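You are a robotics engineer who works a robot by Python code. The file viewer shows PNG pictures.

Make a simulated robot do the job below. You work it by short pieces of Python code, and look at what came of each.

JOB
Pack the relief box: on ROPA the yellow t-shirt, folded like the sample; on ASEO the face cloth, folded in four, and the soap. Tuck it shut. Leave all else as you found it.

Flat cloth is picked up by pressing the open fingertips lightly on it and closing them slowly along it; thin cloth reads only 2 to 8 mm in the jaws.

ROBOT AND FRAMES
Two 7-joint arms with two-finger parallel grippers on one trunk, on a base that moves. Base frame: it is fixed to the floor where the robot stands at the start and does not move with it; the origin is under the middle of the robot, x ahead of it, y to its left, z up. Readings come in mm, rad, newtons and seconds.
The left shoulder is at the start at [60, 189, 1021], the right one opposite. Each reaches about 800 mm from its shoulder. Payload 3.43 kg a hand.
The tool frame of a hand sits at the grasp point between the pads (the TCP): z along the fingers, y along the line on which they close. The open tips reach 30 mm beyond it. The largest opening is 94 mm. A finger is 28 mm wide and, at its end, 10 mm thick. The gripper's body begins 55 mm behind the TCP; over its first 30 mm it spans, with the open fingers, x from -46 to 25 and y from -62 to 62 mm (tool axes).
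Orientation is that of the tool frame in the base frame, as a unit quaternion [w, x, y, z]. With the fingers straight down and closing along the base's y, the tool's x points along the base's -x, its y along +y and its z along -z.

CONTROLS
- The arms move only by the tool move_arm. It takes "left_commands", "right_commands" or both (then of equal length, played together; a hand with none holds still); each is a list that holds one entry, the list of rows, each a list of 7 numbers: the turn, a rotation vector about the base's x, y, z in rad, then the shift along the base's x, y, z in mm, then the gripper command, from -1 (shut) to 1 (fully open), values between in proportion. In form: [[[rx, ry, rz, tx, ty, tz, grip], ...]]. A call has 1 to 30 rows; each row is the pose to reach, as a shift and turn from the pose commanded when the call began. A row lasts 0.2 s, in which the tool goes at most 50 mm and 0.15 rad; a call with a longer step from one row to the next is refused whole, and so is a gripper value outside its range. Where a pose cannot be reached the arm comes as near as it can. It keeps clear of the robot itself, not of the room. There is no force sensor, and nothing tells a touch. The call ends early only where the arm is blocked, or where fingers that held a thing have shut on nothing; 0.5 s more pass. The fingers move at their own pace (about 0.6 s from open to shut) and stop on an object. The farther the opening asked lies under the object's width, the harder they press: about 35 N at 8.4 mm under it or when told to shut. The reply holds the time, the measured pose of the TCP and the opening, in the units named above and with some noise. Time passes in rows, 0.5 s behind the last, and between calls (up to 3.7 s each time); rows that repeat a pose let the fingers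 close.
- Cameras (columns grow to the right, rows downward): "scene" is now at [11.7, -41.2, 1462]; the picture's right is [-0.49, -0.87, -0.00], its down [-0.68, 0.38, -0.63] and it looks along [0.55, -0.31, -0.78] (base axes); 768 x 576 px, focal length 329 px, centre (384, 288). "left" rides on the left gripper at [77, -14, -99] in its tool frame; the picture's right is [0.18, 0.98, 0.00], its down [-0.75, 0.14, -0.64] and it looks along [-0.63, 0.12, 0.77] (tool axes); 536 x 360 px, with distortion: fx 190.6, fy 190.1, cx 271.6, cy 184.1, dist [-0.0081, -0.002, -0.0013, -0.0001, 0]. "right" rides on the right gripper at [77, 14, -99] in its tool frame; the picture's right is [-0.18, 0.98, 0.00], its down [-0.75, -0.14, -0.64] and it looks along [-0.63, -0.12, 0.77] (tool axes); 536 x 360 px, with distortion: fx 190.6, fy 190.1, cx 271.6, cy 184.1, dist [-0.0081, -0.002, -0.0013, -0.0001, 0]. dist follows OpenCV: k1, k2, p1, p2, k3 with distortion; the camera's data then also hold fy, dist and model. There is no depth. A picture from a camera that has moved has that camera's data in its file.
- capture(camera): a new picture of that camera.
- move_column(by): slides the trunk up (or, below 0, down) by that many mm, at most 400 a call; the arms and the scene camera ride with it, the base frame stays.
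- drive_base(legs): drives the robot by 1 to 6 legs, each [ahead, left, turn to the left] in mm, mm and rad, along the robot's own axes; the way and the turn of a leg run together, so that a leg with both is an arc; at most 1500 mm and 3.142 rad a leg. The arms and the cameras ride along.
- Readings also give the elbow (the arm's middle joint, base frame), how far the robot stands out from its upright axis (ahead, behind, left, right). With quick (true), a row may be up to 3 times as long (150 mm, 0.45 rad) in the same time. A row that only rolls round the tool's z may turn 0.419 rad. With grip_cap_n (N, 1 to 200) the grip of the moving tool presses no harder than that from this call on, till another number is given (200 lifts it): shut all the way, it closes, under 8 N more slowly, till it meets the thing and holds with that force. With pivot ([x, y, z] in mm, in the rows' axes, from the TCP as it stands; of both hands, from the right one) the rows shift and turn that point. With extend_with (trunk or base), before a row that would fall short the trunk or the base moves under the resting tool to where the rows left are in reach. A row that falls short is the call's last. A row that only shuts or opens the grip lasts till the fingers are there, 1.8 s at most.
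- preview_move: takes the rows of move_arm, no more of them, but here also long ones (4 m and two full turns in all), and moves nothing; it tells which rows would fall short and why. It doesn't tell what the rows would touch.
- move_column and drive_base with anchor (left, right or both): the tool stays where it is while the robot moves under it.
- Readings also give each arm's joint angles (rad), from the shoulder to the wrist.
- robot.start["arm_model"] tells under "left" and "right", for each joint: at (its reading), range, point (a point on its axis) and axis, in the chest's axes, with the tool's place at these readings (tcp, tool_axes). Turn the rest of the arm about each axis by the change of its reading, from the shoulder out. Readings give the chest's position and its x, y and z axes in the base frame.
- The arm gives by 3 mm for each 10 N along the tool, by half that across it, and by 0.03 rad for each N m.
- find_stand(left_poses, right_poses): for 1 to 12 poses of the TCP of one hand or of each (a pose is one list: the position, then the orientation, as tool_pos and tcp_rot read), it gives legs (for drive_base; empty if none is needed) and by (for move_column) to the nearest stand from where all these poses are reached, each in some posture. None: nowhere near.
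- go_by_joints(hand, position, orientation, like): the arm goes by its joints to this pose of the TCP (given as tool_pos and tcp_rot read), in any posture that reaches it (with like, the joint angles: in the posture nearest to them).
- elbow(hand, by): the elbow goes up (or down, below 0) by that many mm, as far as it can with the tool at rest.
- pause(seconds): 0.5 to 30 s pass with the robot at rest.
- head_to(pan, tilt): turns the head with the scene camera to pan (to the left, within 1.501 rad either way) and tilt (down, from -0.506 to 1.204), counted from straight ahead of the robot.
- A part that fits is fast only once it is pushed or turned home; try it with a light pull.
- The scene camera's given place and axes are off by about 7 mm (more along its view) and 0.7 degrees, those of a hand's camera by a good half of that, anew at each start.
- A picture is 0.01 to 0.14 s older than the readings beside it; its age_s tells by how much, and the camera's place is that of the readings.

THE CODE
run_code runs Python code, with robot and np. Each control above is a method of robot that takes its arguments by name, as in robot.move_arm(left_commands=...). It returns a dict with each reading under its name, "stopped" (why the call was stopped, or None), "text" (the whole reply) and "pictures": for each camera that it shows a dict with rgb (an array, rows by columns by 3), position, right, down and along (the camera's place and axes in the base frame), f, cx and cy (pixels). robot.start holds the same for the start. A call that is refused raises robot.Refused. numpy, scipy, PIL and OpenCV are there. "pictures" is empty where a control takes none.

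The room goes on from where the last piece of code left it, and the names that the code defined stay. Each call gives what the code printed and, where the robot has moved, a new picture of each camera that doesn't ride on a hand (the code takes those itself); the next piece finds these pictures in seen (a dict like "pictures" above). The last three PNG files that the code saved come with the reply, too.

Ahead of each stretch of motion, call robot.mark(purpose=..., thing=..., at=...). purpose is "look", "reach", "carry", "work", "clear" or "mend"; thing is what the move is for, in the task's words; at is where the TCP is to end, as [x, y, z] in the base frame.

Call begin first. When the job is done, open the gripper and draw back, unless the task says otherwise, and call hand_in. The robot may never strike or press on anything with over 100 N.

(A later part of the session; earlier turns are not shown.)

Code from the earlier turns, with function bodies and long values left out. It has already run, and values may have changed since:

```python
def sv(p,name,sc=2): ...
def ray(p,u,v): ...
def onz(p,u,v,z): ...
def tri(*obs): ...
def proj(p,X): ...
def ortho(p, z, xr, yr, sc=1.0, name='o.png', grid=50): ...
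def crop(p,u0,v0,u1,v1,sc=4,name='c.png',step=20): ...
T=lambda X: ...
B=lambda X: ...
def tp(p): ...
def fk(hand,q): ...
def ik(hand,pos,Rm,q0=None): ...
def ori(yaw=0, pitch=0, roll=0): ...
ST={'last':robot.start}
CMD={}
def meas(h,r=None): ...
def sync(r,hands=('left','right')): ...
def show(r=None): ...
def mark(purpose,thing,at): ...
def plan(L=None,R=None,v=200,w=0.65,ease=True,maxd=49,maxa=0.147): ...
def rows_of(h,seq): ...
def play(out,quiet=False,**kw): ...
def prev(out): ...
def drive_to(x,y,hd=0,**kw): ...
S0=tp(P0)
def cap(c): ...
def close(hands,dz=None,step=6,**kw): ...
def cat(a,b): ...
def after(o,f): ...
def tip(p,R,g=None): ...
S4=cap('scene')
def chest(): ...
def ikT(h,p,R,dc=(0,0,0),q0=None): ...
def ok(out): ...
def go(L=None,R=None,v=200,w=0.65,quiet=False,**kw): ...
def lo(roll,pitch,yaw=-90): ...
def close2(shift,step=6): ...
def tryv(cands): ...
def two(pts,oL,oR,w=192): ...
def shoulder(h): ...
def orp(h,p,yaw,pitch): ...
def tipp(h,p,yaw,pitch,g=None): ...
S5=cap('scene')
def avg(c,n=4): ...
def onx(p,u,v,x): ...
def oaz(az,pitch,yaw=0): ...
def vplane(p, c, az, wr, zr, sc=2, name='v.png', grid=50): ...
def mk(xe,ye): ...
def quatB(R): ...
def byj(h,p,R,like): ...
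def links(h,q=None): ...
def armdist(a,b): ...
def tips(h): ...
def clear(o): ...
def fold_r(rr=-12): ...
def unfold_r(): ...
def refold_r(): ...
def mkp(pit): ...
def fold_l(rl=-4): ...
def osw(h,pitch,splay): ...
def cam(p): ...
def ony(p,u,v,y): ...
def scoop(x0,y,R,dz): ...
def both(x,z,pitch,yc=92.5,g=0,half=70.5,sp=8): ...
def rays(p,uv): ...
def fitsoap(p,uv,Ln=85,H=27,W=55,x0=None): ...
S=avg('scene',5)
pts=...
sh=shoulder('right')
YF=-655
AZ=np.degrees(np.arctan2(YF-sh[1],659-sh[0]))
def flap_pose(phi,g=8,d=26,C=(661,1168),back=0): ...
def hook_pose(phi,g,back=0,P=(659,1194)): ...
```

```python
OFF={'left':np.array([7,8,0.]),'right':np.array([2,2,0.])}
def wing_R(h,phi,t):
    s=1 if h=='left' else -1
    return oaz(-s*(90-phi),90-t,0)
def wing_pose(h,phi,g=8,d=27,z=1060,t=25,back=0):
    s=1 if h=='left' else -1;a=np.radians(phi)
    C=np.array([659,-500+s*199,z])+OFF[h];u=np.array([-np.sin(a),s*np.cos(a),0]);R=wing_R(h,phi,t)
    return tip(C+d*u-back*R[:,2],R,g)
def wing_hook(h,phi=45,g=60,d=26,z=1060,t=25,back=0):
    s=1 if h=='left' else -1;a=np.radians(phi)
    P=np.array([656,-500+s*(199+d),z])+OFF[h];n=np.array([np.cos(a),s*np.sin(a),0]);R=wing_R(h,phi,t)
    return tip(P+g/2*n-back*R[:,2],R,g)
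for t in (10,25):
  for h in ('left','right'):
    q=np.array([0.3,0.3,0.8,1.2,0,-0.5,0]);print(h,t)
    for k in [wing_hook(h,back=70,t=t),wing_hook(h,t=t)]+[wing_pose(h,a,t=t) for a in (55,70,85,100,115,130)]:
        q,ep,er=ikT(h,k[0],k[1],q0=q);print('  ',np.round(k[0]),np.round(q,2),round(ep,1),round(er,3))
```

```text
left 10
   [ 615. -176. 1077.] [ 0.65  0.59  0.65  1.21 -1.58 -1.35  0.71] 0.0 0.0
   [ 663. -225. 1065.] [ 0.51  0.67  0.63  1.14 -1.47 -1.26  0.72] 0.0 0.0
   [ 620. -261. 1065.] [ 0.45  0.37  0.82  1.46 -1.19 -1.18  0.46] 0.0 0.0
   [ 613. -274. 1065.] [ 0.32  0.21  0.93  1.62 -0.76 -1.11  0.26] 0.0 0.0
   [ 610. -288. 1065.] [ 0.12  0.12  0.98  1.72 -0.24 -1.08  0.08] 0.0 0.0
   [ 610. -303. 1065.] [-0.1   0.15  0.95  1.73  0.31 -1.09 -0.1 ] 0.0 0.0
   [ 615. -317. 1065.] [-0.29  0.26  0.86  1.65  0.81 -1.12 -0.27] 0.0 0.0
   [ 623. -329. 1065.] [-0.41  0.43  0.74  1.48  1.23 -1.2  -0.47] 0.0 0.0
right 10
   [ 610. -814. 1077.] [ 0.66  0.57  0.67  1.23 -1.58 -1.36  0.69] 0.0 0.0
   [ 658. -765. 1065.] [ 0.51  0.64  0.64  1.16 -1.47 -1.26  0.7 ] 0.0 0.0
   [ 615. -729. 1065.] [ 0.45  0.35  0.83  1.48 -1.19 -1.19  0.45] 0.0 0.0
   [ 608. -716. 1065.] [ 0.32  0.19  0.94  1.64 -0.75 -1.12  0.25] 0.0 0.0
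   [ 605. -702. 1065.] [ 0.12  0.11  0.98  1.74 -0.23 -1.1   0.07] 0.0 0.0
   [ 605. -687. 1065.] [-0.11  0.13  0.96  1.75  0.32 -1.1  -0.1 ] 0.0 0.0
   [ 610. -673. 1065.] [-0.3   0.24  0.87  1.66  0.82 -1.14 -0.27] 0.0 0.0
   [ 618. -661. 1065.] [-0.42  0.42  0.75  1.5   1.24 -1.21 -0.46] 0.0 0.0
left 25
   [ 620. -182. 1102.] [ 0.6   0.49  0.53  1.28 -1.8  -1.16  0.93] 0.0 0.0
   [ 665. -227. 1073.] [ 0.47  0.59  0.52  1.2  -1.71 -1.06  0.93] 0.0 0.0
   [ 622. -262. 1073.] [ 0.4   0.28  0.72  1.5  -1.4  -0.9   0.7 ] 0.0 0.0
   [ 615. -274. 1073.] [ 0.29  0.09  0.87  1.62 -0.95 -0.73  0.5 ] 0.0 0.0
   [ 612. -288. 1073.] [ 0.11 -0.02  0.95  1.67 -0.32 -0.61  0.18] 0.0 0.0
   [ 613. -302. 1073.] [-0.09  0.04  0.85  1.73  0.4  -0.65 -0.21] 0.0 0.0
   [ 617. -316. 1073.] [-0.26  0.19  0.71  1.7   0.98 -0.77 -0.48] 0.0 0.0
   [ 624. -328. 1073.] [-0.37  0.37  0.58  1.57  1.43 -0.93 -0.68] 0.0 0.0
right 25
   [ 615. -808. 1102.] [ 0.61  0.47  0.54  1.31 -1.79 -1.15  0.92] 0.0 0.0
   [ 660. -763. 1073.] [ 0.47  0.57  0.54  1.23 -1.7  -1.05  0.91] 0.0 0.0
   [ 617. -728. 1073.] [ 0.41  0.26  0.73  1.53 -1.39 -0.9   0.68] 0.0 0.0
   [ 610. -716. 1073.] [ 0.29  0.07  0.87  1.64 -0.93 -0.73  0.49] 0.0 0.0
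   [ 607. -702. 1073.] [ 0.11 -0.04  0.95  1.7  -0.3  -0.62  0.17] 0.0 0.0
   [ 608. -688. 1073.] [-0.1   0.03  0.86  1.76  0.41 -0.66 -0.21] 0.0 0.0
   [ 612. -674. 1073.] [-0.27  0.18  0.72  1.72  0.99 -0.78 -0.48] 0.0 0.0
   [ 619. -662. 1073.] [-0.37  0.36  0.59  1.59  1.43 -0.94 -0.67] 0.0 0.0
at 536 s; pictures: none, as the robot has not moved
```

```python
p,R,_=CMD['left']
def inpl(h,p,pitch,g=None,da=0):
    s=shoulder(h);az=np.degrees(np.arctan2(p[1]-s[1],p[0]-s[0]))
    return (np.array(p,float),oaz(az+da,pitch),g)
Lk=[((603,-603,885),R,94),inpl('left',(575,-560,955),24,90),inpl('left',(555,-490,995),42,80),inpl('left',(550,-410,1030),62,70),((570,-270,1075),oaz(-20,65),60),wing_hook('left',back=70)]
Rk=[((432,-851,1025),None,None),((445,-845,1080),ori(12,22),44),((460,-830,1140),ori(28,25),48),((485,-795,1205),ori(48,29),52),((545,-720,1275),oaz(2,35,72),56),hook_pose(40,56,60)]
CMD['left'][2]=94
o=tryv([(Lk,Rk,[130,230,260,260,260,220])])
CMD['left'][2]=0
def track(o):
    q={h:np.array(ST['last'][h+'_joint angles']) for h in CMD}
    for i in range(len(next(iter(o.values())))):
        s=''
        for h in o:
            q[h],ep,er=ikT(h,o[h][i][0],o[h][i][1],q0=q[h]);s+=' %s %s e%.0f'%(np.round(o[h][i][0]).astype(int),np.round(q[h][[1,4,5,6]],2),ep)
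        print(i,s,armdist(links('left',q['left']),links('right',q['right']))[0])
track(o)
```

```text
0 preview (19 rows): left hand would fall short: row 10 (row 10: joint 2 at its end (1 is at the shoulder); short by 28.0 mm and 0.14 rad; another posture of the arm reaches the last pose; with extend_with the robot looks for a place from which the rows are in r
Traceback (most recent call last):
  File "code211", line 18, in <module>
    track(o)
    ~~~~~^^^
  File "code211", line 13, in track
    for i in range(len(next(iter(o.values())))):
                                 ^^^^^^^^
AttributeError: 'NoneType' object has no attribute 'values'
at 536 s; pictures: scene
```

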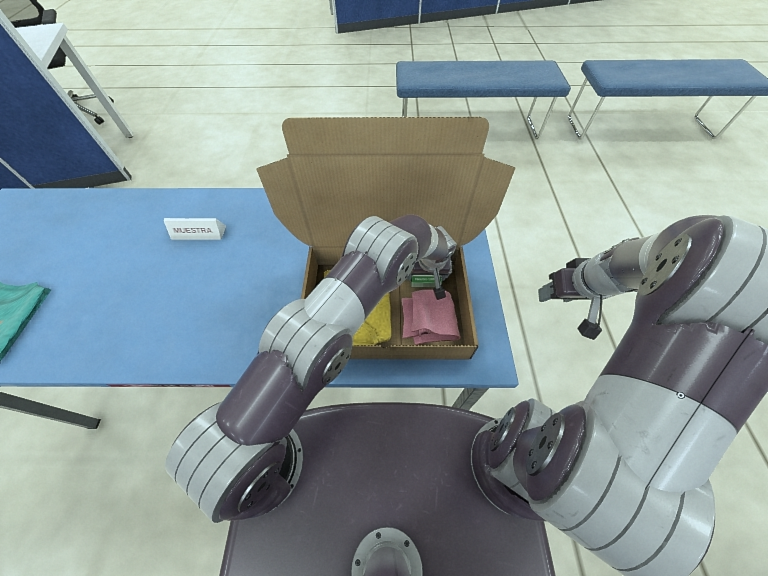

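```python
CMD['left'][2]=94
o=plan(Lk,Rk,[130,230,260,260,260,220]);track(o)
for X in (585,600):
    Lk2=[((603,-603,885),R,94),inpl('left',(585,-570,955),22,90),inpl('left',(X-5,-520,1000),42,80),inpl('left',(X,-450,1040),66,70),((X,-290,1075),oaz(-20,67),60),wing_hook('left',back=70)]
    o=tryv([(Lk2,Rk,[130,230,260,260,260,220])])
    if o: track(o);break
CMD['left'][2]=0
```

```text
0  [ 606 -604  856] [ 1.24 -0.37  0.52  0.91] e0 [ 430 -851 1014] [-0.26  0.46  0.44 -0.97] e0 274
1  [ 603 -603  882] [ 1.17 -0.35  0.54  0.89] e0 [ 432 -851 1024] [-0.26  0.44  0.46 -0.94] e0 275
2  [ 599 -600  902] [ 1.08 -0.35  0.47  0.78] e0 [ 434 -851 1035] [-0.28  0.42  0.49 -0.97] e0 282
3  [ 592 -590  921] [ 0.99 -0.32  0.37  0.62] e0 [ 437 -849 1047] [-0.3   0.41  0.52 -1.  ] e0 292
4  [ 584 -577  937] [ 0.9  -0.23  0.28  0.39] e0 [ 441 -848 1062] [-0.31  0.39  0.55 -1.02] e0 305
5  [ 576 -561  954] [ 0.81 -0.02  0.21  0.04] e0 [ 445 -845 1079] [-0.31  0.37  0.59 -1.05] e0 319
6  [ 567 -539  970] [ 0.53 -0.27  0.04  0.28] e0 [ 450 -841 1100] [-0.31  0.36  0.62 -1.12] e0 332
7  [ 558 -508  986] [ 0.41  0.05 -0.18 -0.04] e0 [ 456 -835 1125] [-0.31  0.34  0.66 -1.19] e0 339
8  [ 554 -480 1000] [ 0.32  0.01 -0.38 -0.01] e0 [ 463 -827 1149] [-0.31  0.33  0.69 -1.25] e0 345
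9  [ 552 -454 1012] [ 0.26  0.03 -0.57 -0.02] e0 [ 470 -816 1171] [-0.31  0.31  0.72 -1.3 ] e0 351
10  [ 550 -427 1023] [ 0.22  0.02 -0.76 -0.01] e0 [ 479 -803 1193] [-0.31  0.28  0.75 -1.35] e0 357
11  [ 550 -395 1035] [ 0.18 -0.09 -0.87  0.02] e0 [ 490 -788 1215] [-0.31  0.25  0.78 -1.39] e0 363
12  [ 554 -355 1049] [ 0.16 -0.35 -0.86  0.1 ] e0 [ 505 -767 1240] [-0.3   0.21  0.8  -1.41] e0 371
13  [ 561 -311 1062] [ 0.18 -0.61 -0.86  0.2 ] e0 [ 523 -744 1262] [-0.26  0.16  0.83 -1.43] e0 377
14  [ 569 -273 1074] [ 0.22 -0.85 -0.86  0.3 ] e0 [ 543 -722 1275] [-0.21  0.13  0.83 -1.47] e0 378
15  [ 579 -243 1084] [ 0.32 -1.18 -0.9   0.48] e0 [ 564 -702 1278] [-0.16  0.08  0.8  -1.49] e0 378
16  [ 594 -215 1092] [ 0.44 -1.47 -0.98  0.65] e0 [ 586 -683 1280] [-0.1   0.04  0.78 -1.51] e0 378
17  [ 612 -191 1099] [ 0.58 -1.69 -1.09  0.81] e0 [ 611 -665 1281] [-0.02  0.01  0.76 -1.55] e0 378
18  [ 620 -182 1102] [ 0.65 -1.77 -1.14  0.87] e0 [ 623 -657 1281] [ 0.02 -0.    0.75 -1.57] e0 378
0 preview (21 rows): left hand would fall short: row 12, 13, 14, 15, 16, 17, 18, 19, 20, 21 (row 12: joint 2, 3, 5 at its end (1 is at the shoulder); short by 19.0 mm and 0.105 rad; another posture of the arm reaches the last pose; with extend_with the robot loo
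0 ok
0  [ 606 -604  855] [ 1.24 -0.37  0.51  0.91] e0 [ 430 -851 1014] [-0.26  0.46  0.44 -0.97] e0 274
1  [ 604 -603  879] [ 1.18 -0.36  0.53  0.9 ] e0 [ 432 -851 1022] [-0.26  0.44  0.46 -0.95] e0 275
2  [ 600 -601  899] [ 1.1  -0.34  0.49  0.79] e0 [ 434 -851 1033] [-0.28  0.42  0.48 -0.96] e0 280
3  [ 595 -595  916] [ 1.02 -0.3   0.42  0.63] e0 [ 436 -850 1044] [-0.29  0.41  0.51 -0.99] e0 288
4  [ 589 -586  932] [ 0.95 -0.22  0.36  0.42] e0 [ 439 -848 1058] [-0.31  0.39  0.54 -1.02] e0 297
5  [ 586 -575  947] [ 0.89 -0.09  0.32  0.16] e0 [ 443 -846 1072] [-0.31  0.38  0.58 -1.04] e0 308
6  [ 586 -564  963] [ 0.81 -0.02  0.21  0.03] e0 [ 447 -844 1089] [-0.31  0.37  0.6  -1.09] e0 318
7  [ 589 -547  979] [ 0.68 -0.19  0.04  0.19] e0 [ 452 -839 1109] [-0.31  0.35  0.63 -1.15] e0 331
8  [ 594 -529  994] [ 0.62  0.03 -0.13 -0.03] e0 [ 457 -833 1131] [-0.31  0.34  0.67 -1.2 ] e0 338
9  [ 596 -511 1007] [ 0.56  0.02 -0.31 -0.02] e0 [ 463 -826 1150] [-0.31  0.33  0.7  -1.25] e0 343
10  [ 598 -494 1018] [ 0.52  0.03 -0.49 -0.02] e0 [ 469 -818 1168] [-0.31  0.31  0.72 -1.3 ] e0 347
11  [ 599 -475 1029] [ 0.49  0.02 -0.68 -0.02] e0 [ 476 -808 1186] [-0.31  0.29  0.74 -1.34] e0 351
12  [ 600 -452 1039] [ 0.47  0.   -0.87 -0.  ] e0 [ 484 -796 1204] [-0.31  0.27  0.76 -1.37] e0 357
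13  [ 600 -418 1049] [ 0.44 -0.15 -0.88  0.04] e0 [ 496 -780 1225] [-0.31  0.24  0.79 -1.41] e0 367
14  [ 600 -372 1059] [ 0.41 -0.36 -0.88  0.11] e0 [ 512 -759 1248] [-0.28  0.19  0.81 -1.42] e0 375
15  [ 600 -325 1068] [ 0.4  -0.58 -0.89  0.19] e0 [ 529 -737 1267] [-0.25  0.15  0.83 -1.44] e0 377
16  [ 600 -285 1076] [ 0.42 -0.8  -0.89  0.29] e0 [ 548 -717 1275] [-0.2   0.12  0.82 -1.47] e0 378
17  [ 603 -251 1084] [ 0.48 -1.15 -0.91  0.46] e0 [ 567 -699 1278] [-0.15  0.08  0.8  -1.49] e0 378
18  [ 609 -221 1092] [ 0.57 -1.45 -0.98  0.64] e0 [ 589 -681 1280] [-0.09  0.04  0.78 -1.51] e0 378
19  [ 616 -193 1099] [ 0.68 -1.68 -1.08  0.79] e0 [ 612 -664 1281] [-0.02  0.01  0.76 -1.55] e0 378
20  [ 620 -182 1102] [ 0.73 -1.77 -1.14  0.85] e0 [ 623 -657 1281] [ 0.02 -0.    0.76 -1.57] e0 378
at 536 s; pictures: scene
```

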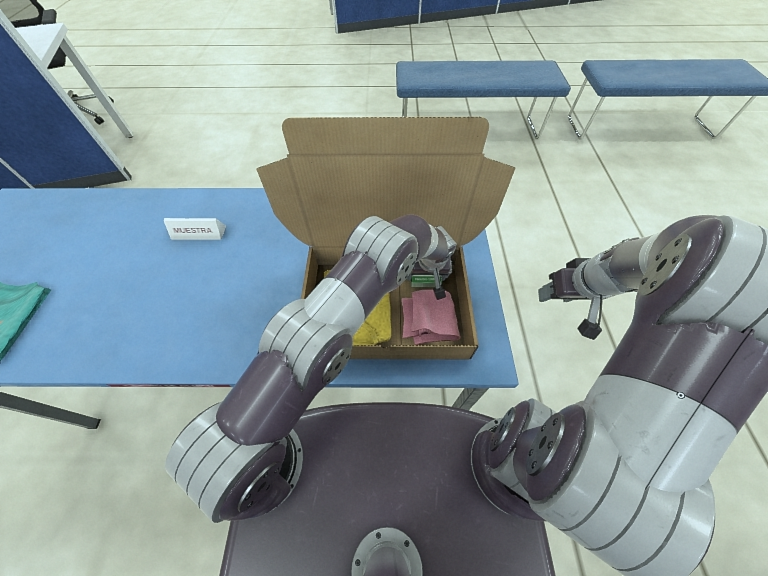

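```python
CMD['left'][2]=94
o=plan(Lk2,Rk,[130,230,260,260,260,220])
for i in range(6,12):
    p_,R_,g_=o['left'][i];pt=np.degrees(np.arccos(-R_[2,2]));o['left'][i]=inpl('left',p_,pt,g_)
ok(o)
mark('clear','soap',(603,-603,885))
r=play({'left':[(CMD['left'][0],CMD['left'][1],94)]});assert r['left_finger_gap']>91
mark('reach','box lid flap',hook_pose(40,56,60)[0])
play(o)
Rr=avg('right',3);sv(Rr,'r.png');L7=avg('left',3);sv(L7,'l.png')
```

```text
t 536.4 stopped None chest [  56.507 -497.207 1147.8  ] hd 0.002599022162105502
  left [ 606.2 -605.1  841.1] err [-0.5 -1.1  0.1] rot err 0.001 gap 93.6 q [-0.609, 1.272, -0.04, 1.175, -0.375, 0.503, 0.918]
  right [ 429.2 -851.9 1009.6] err [-0.4 -1.4 -0.6] rot err 0.003 gap 40.1 q [0.602, -0.26, 1.035, 1.682, 0.478, 0.431, -0.995]
t 541.8 stopped None chest [  56.78  -495.014 1149.2  ] hd 0.002599022162105502
  left [ 619.9 -182.4 1101.7] err [-0.2 -0.7 -0.6] rot err 0.004 gap 60.7 q [0.599, 0.656, 0.157, 1.553, -1.763, -1.134, 0.859]
  right [ 622.6 -658.6 1280.7] err [-0.  -1.5 -0.2] rot err 0.005 gap 56.2 q [-0.045, 0.059, 0.326, 1.325, 0.014, 0.73, -1.588]
at 542 s; pictures: scene, r.png, l.png
```

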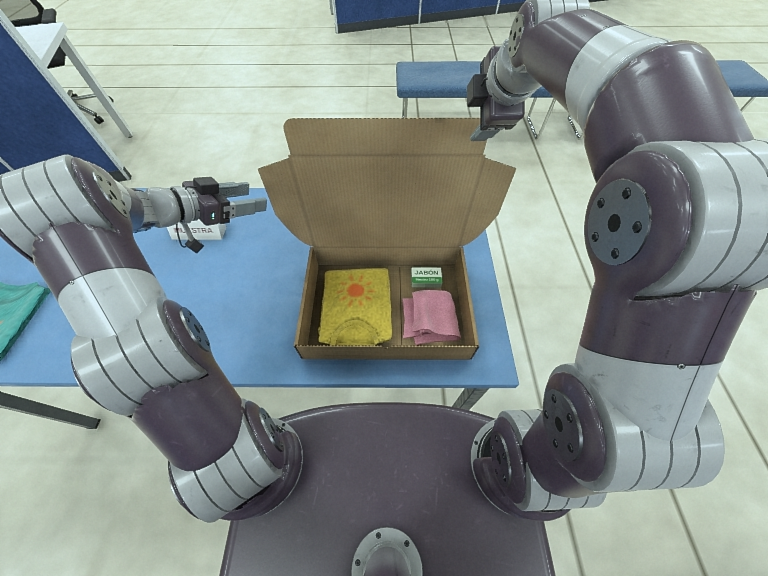

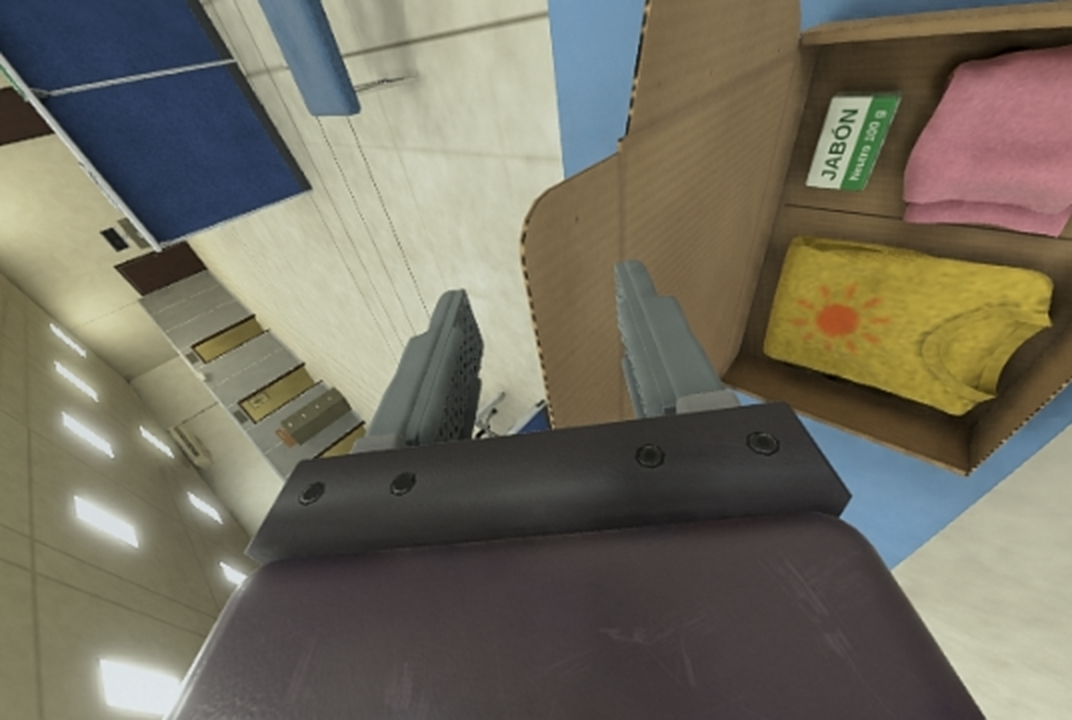

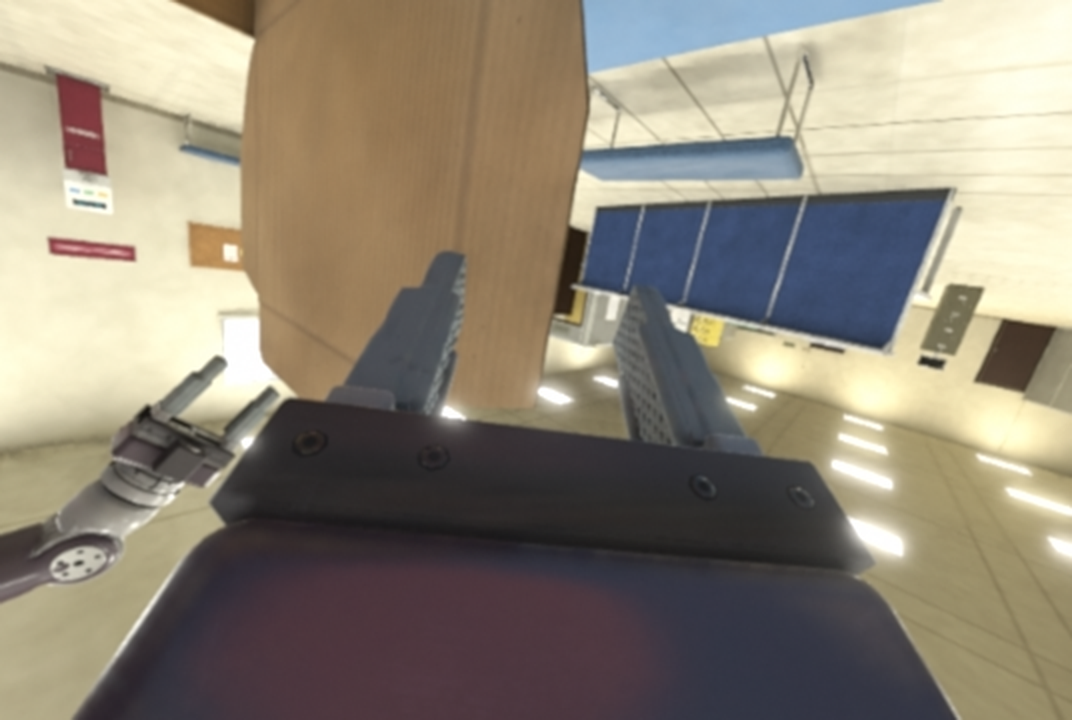

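```python
S=avg('scene',5);Sfull=S
ortho(S,812,(340,700),(-740,-260),2.6,'o.png',20)
print('crease corner',ony(Rr,621/2,146/2,-697), tri((Rr,621/2,146/2),(S,483.5,153.5)))
for u,v in ((522,255),(531,310),(553,420)): print('top edge on z=1241',onz(Rr,u/2,v/2,1241),'on x',onx(Rr,u/2,v/2,661))
print('hinge',onz(Rr,802/2,42/2,882),onz(Rr,722/2,380/2,882))
print('left wing tip',tri((L7,535/2,407/2),(S,257.5,168)),ony(L7,535/2,407/2,-219))
print('left wing knee',tri((L7,588/2,103/2),(S,274.5,213)),ony(L7,588/2,103/2,-219))
for u,v in ((488,10),(466,250)): print('left crease',onx(L7,u/2,v/2,666))
crop(S,240,100,540,280,5,'a.png',10)
```

```text
crease corner [ 634.755 -697.    1283.842] (array([ 657.317, -694.107, 1172.078]), [1.7, 1.7])
top edge on z=1241 [ 666.009 -668.367 1241.   ] on x [ 661.    -671.526 1245.659]
top edge on z=1241 [ 667.202 -639.637 1241.   ] on x [ 661.    -645.058 1246.709]
top edge on z=1241 [ 667.06  -557.147 1241.   ] on x [ 661.    -566.803 1246.585]
hinge [ 657.593 -698.892  882.   ] [ 658.982 -294.105  882.   ]
left wing tip (array([ 662.434, -222.407, 1138.921]), [8.0, 8.0]) [ 489.876 -219.    1079.298]
left wing knee (array([ 668.644, -223.844, 1002.326]), [5.0, 5.0]) [ 471.098 -219.    1084.692]
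left crease [ 666.    -290.346  958.735]
left crease [ 666.    -286.209 1074.91 ]
at 542 s; pictures: o.png, a.png
```

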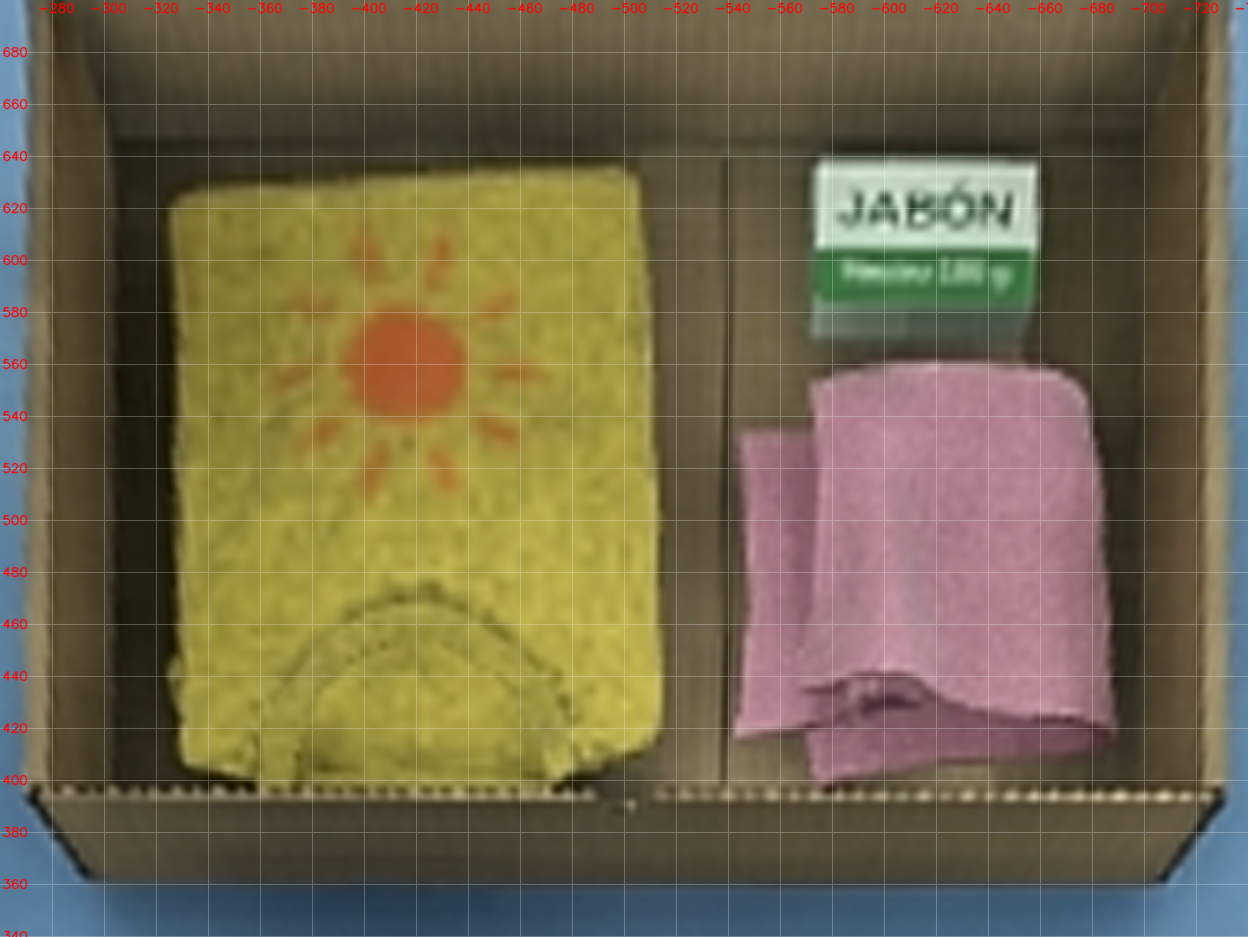

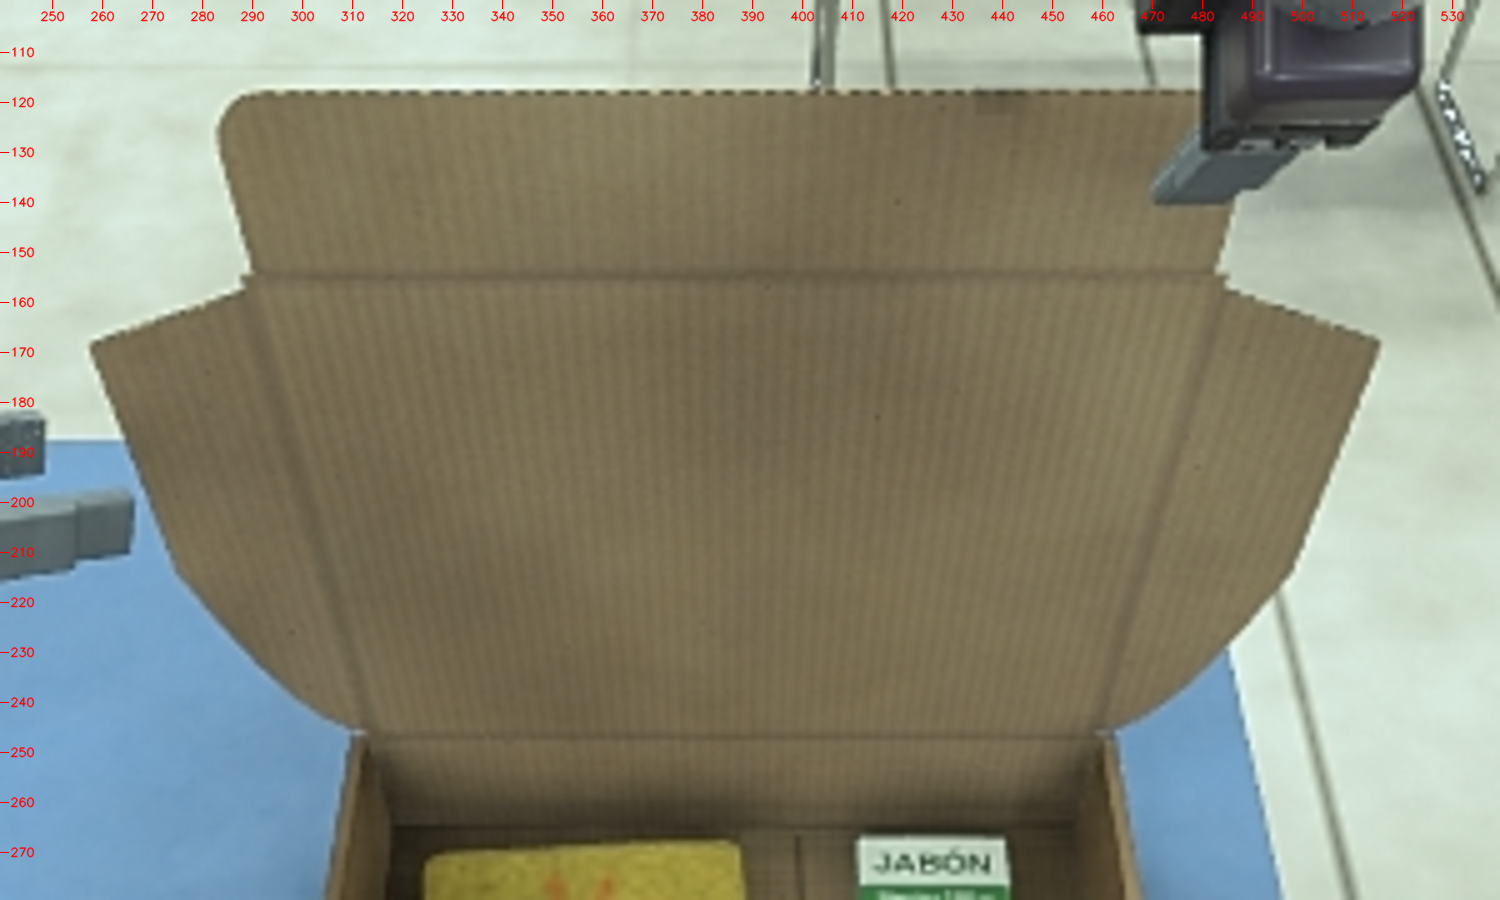

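```python
CF=(661,1171)
mark('work','box lid flap',flap_pose(126,10,C=CF)[0])
K=[hook_pose(40,56,P=(658,1197)),flap_pose(55,10,C=CF),flap_pose(65,10,C=CF),flap_pose(75,10,C=CF)]
o=tryv([(None,K,[120,80,80,80])])
ok(plan(None,K+[flap_pose(a,10,C=CF) for a in (90,105,115,126)],100))
play(o)
Rr=avg('right',2);sv(Rr,'r.png');L7=avg('left',2);sv(L7,'l.png')
```

```text
0 ok
t 544.7 stopped None chest [  55.582 -493.935 1152.8  ] hd 0.002599022162105502
  left [ 619.7 -181.8 1101.9] err [-0.4 -0.1 -0.4] rot err 0.004 gap 60.7 q [0.599, 0.665, 0.159, 1.55, -1.759, -1.133, 0.85]
  right [ 607.  -658.3 1187.5] err [ 0.  -0.3  2. ] rot err 0.005 gap 9.8 q [-0.044, -0.209, 0.82, 1.796, -0.026, -0.572, -1.553]
at 545 s; pictures: scene, r.png, l.png
```

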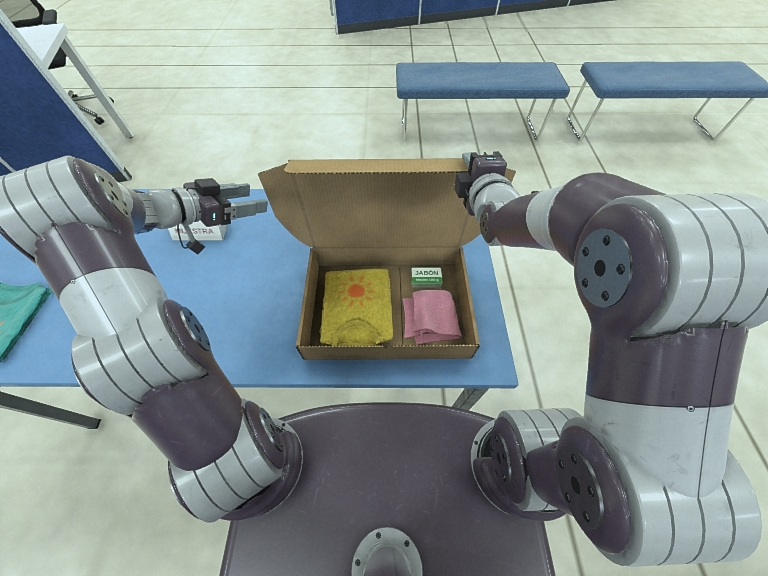

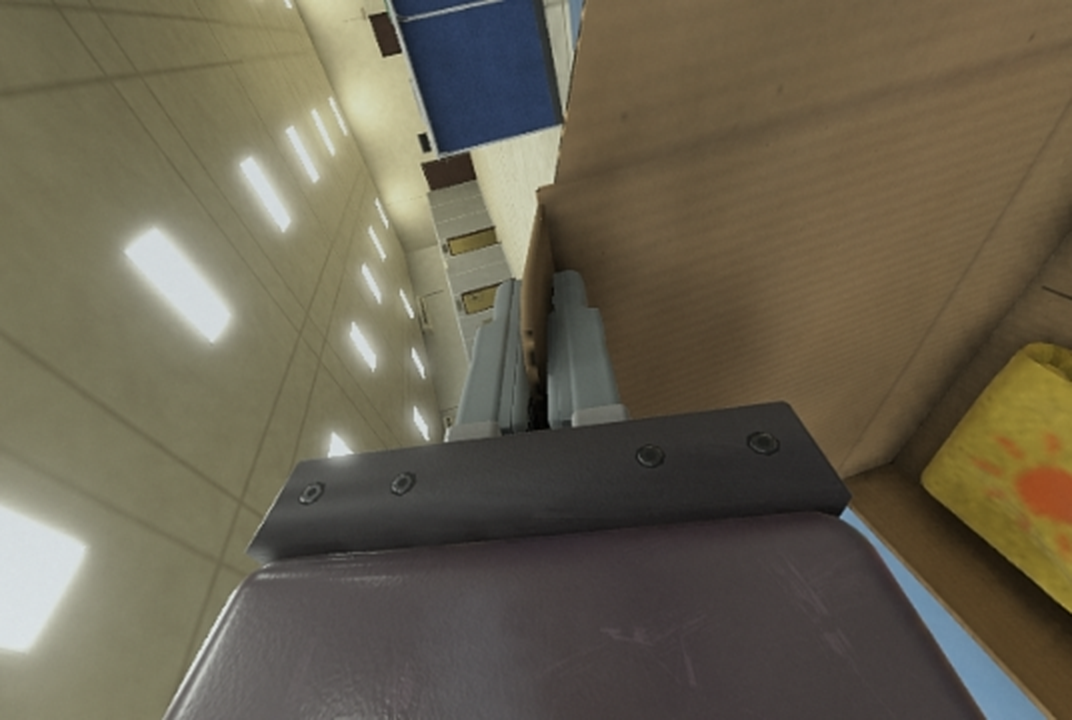

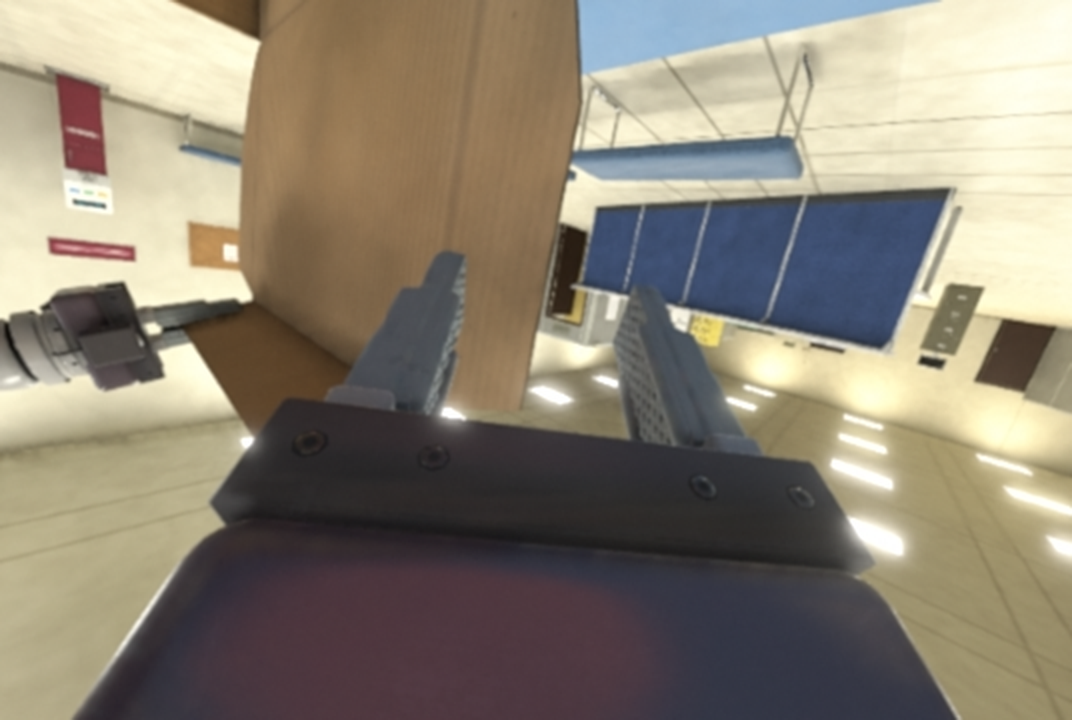

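```python
CF=(656,1170)
K=[flap_pose(a,10,C=CF) for a in (90,105,115,126)]
o=tryv([(None,K,80)])
play(o)
L7=avg('left',2);crop(L7,0,100,200,260,5,'a.png',10)
p,R,_=CMD['right']
play({'right':[(p,R,64)]})
Rr=avg('right',2);sv(Rr,'r.png');L8=avg('left',2);crop(L8,0,100,200,260,5,'b.png',10)
```

```text
0 ok
t 546.7 stopped None chest [  56.062 -494.551 1152.9  ] hd 0.0005990221621055003
  left [ 619.7 -182.2 1102. ] err [-0.4 -0.5 -0.3] rot err 0.006 gap 60.7 q [0.599, 0.663, 0.161, 1.552, -1.759, -1.133, 0.848]
  right [ 610.2 -658.2 1139.2] err [-0.5 -0.7  2.1] rot err 0.008 gap 10.1 q [-0.047, 0.353, 1.237, 1.236, -0.007, -1.892, -1.567]
t 547.4 stopped None chest [  56.431 -494.734 1152.8  ] hd 0.002599022162105502
  left [ 619.8 -182.3 1102.1] err [-0.3 -0.6 -0.2] rot err 0.006 gap 60.7 q [0.599, 0.663, 0.161, 1.552, -1.759, -1.133, 0.85]
  right [ 610.7 -658.6 1136.9] err [-0.1 -1.1 -0.2] rot err 0.006 gap 64.8 q [-0.045, 0.354, 1.239, 1.234, -0.01, -1.892, -1.571]
at 547 s; pictures: scene, a.png, r.png, b.png
```

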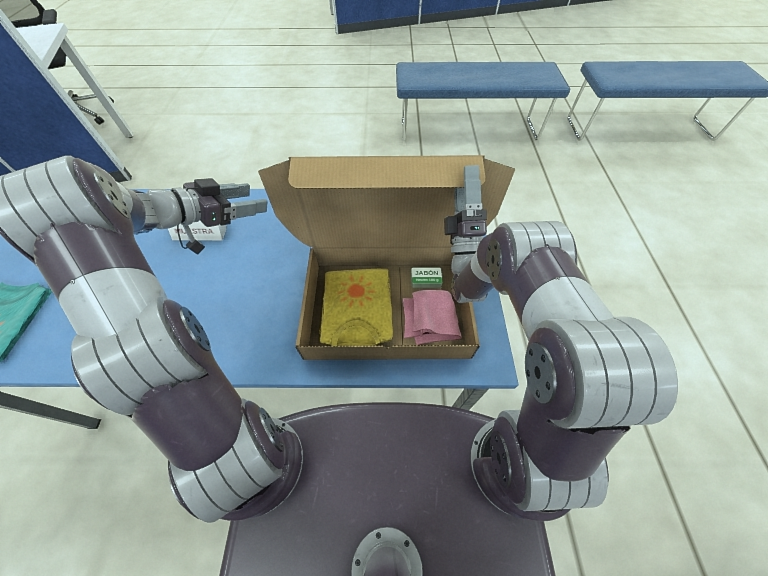

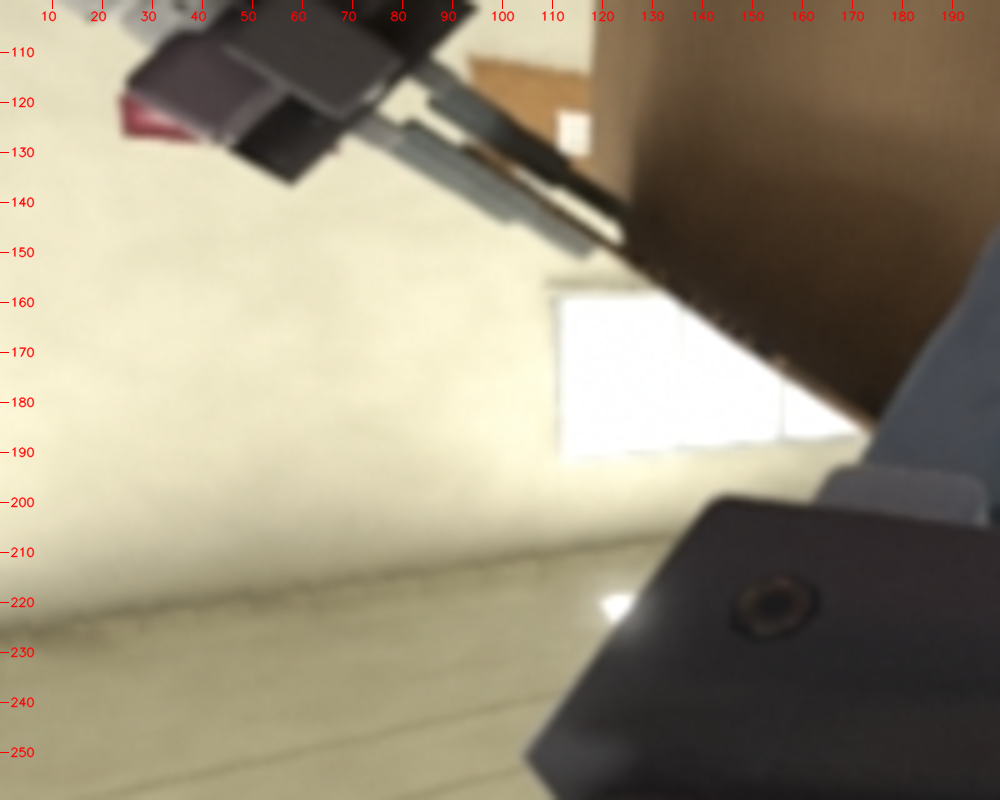

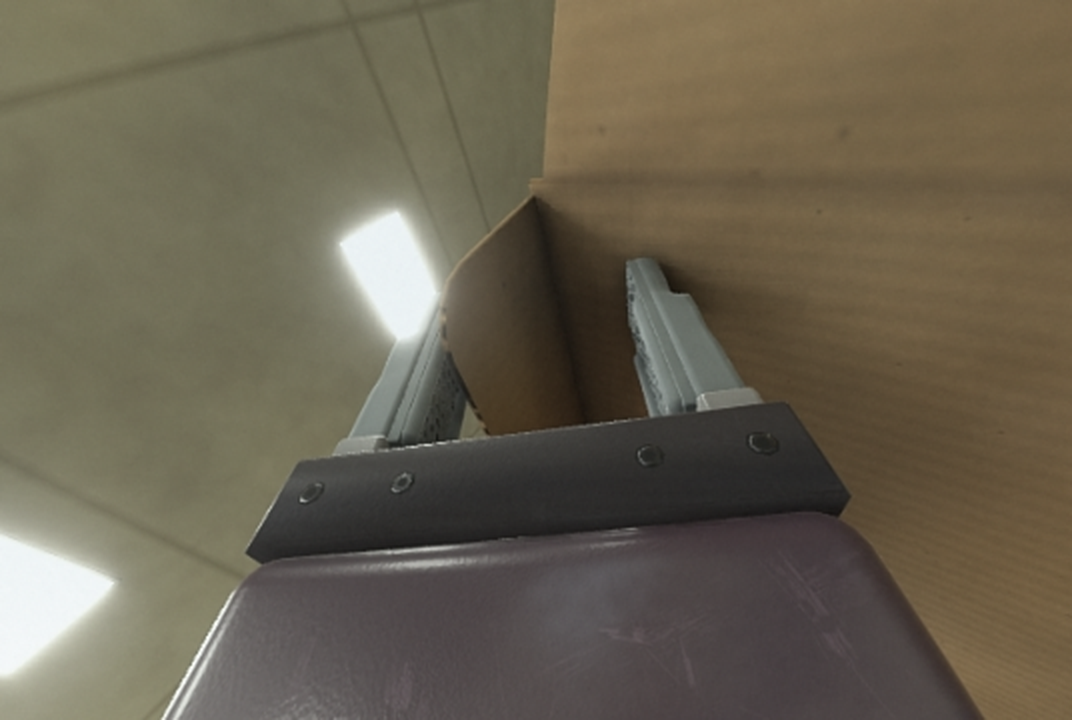

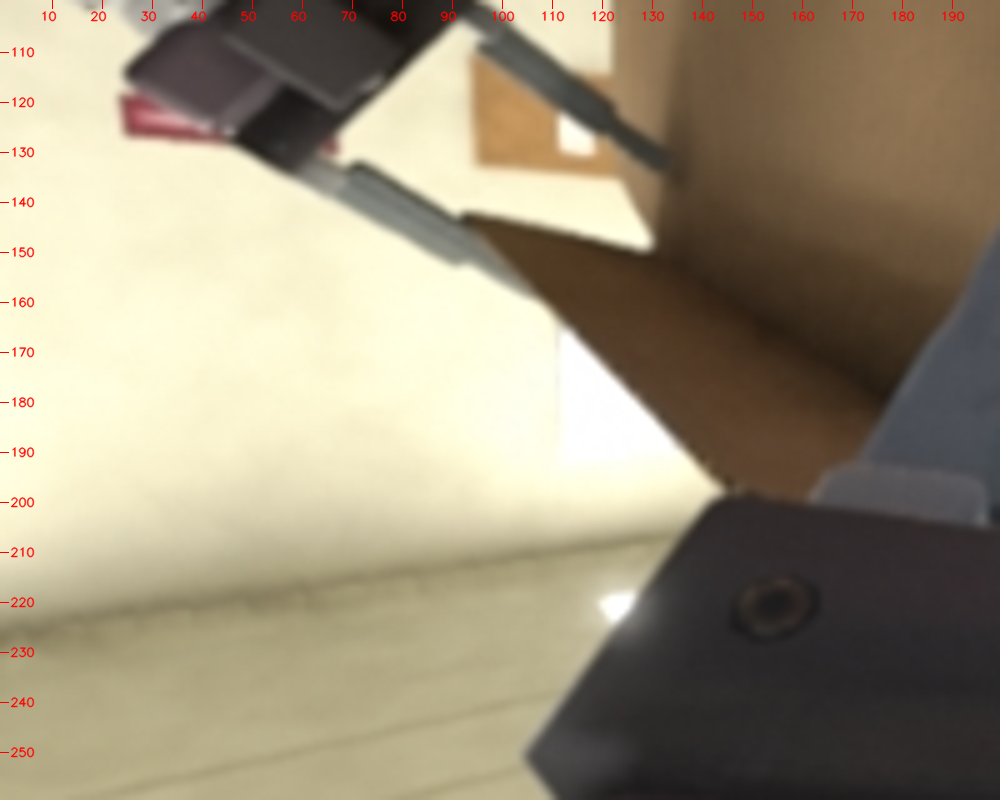

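```python
mark('reach','box lid wing',wing_hook('right',back=70)[0])
K=[((570,-660,1143),oaz(AZ,116,90),70),((535,-680,1145),oaz(AZ,100,80),70),((545,-755,1125),oaz(20,80,40),64),wing_hook('right',back=70)]
o=tryv([(None,K,[140,200,240,240])])
track(o)
play(o)
Rr=avg('right',3);sv(Rr,'r.png');L8=avg('left',3);sv(L8,'l.png')
```

```text
0 ok
0  [ 593 -658 1140] [ 0.25 -0.   -1.86 -1.57] e0 378
1  [ 568 -660 1143] [ 0.08 -0.01 -1.8  -1.56] e0 378
2  [ 549 -666 1144] [-0.04 -0.02 -1.71 -1.49] e0 378
3  [ 537 -676 1145] [-0.14 -0.07 -1.59 -1.41] e0 378
4  [ 535 -686 1145] [-0.18 -0.15 -1.48 -1.3 ] e0 378
5  [ 536 -697 1143] [-0.19 -0.27 -1.39 -1.16] e0 377
6  [ 537 -709 1140] [-0.18 -0.41 -1.31 -1.01] e0 377
7  [ 538 -722 1136] [-0.16 -0.56 -1.25 -0.85] e0 377
8  [ 540 -734 1132] [-0.11 -0.72 -1.2  -0.67] e0 377
9  [ 543 -747 1128] [-0.06 -0.87 -1.17 -0.49] e0 378
10  [ 546 -757 1124] [ 0.01 -1.02 -1.14 -0.31] e0 378
11  [ 552 -768 1121] [ 0.07 -1.17 -1.09 -0.11] e0 378
12  [ 562 -777 1117] [ 0.16 -1.31 -1.06  0.1 ] e0 378
13  [ 575 -787 1113] [ 0.26 -1.46 -1.06  0.32] e0 378
14  [ 591 -796 1109] [ 0.37 -1.6  -1.08  0.55] e0 378
15  [ 607 -805 1104] [ 0.5  -1.73 -1.12  0.77] e0 378
16  [ 615 -808 1102] [ 0.56 -1.78 -1.15  0.87] e0 378
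t 551.9 stopped None chest [  57.085 -495.49  1156.5  ] hd 0.002599022162105502
  left [ 620.2 -182.9 1102.1] err [ 0.  -1.2 -0.2] rot err 0.004 gap 60.7 q [0.599, 0.607, 0.288, 1.471, -1.763, -1.134, 0.857]
  right [ 614.4 -809.3 1101.9] err [-0.8 -1.  -0.4] rot err 0.004 gap 60.7 q [0.614, 0.565, 0.363, 1.436, -1.772, -1.152, 0.855]
at 552 s; pictures: scene, r.png, l.png
```

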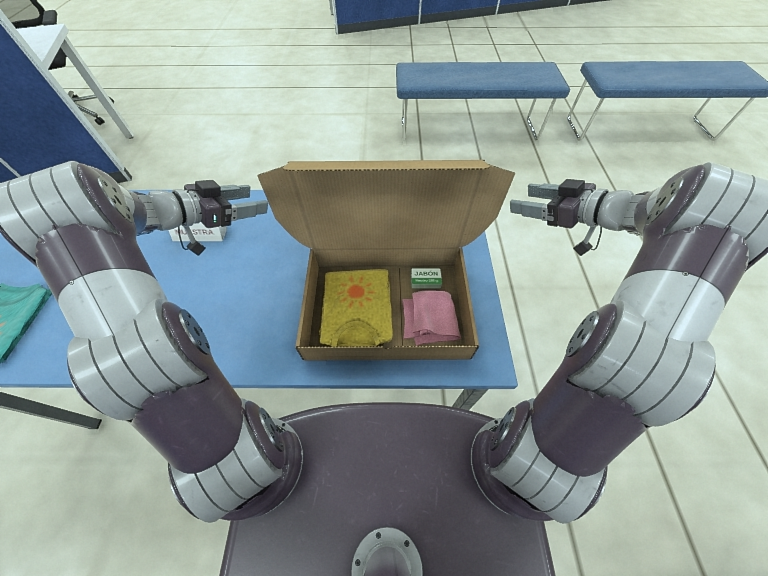

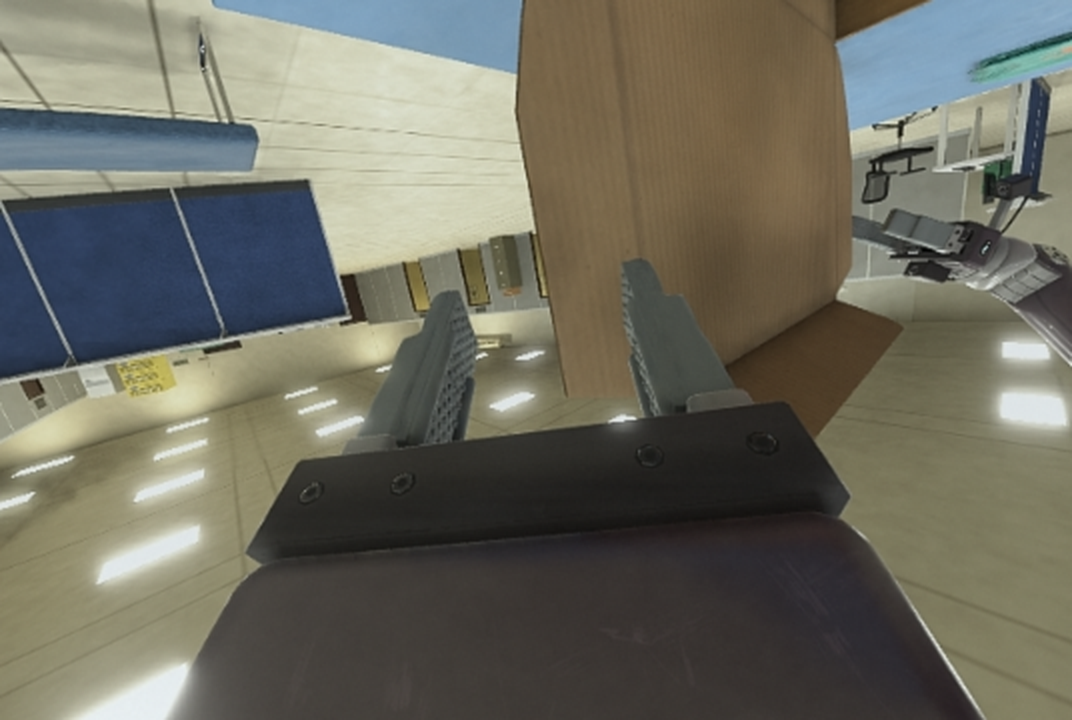

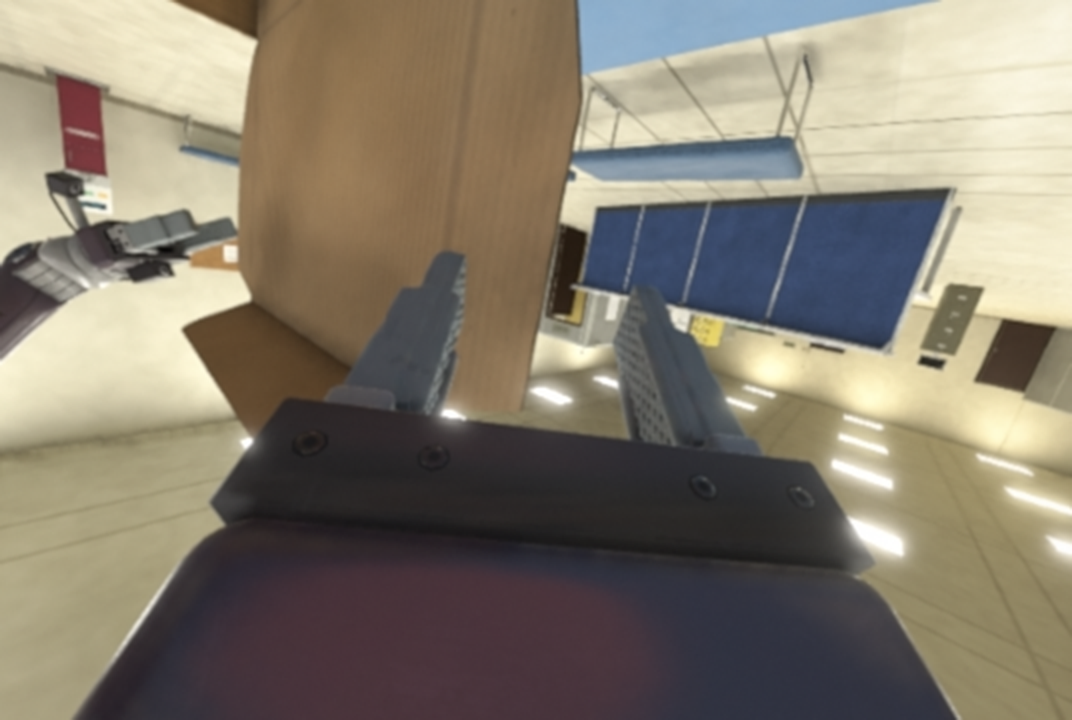

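```python
S=avg('scene',5);crop(S,240,140,540,280,5,'a.png',10)
crop(Rr,230,0,470,220,5,'b.png',10);crop(L8,70,0,310,220,5,'c.png',10)
```

```text
at 552 s; pictures: a.png, b.png, c.png
```

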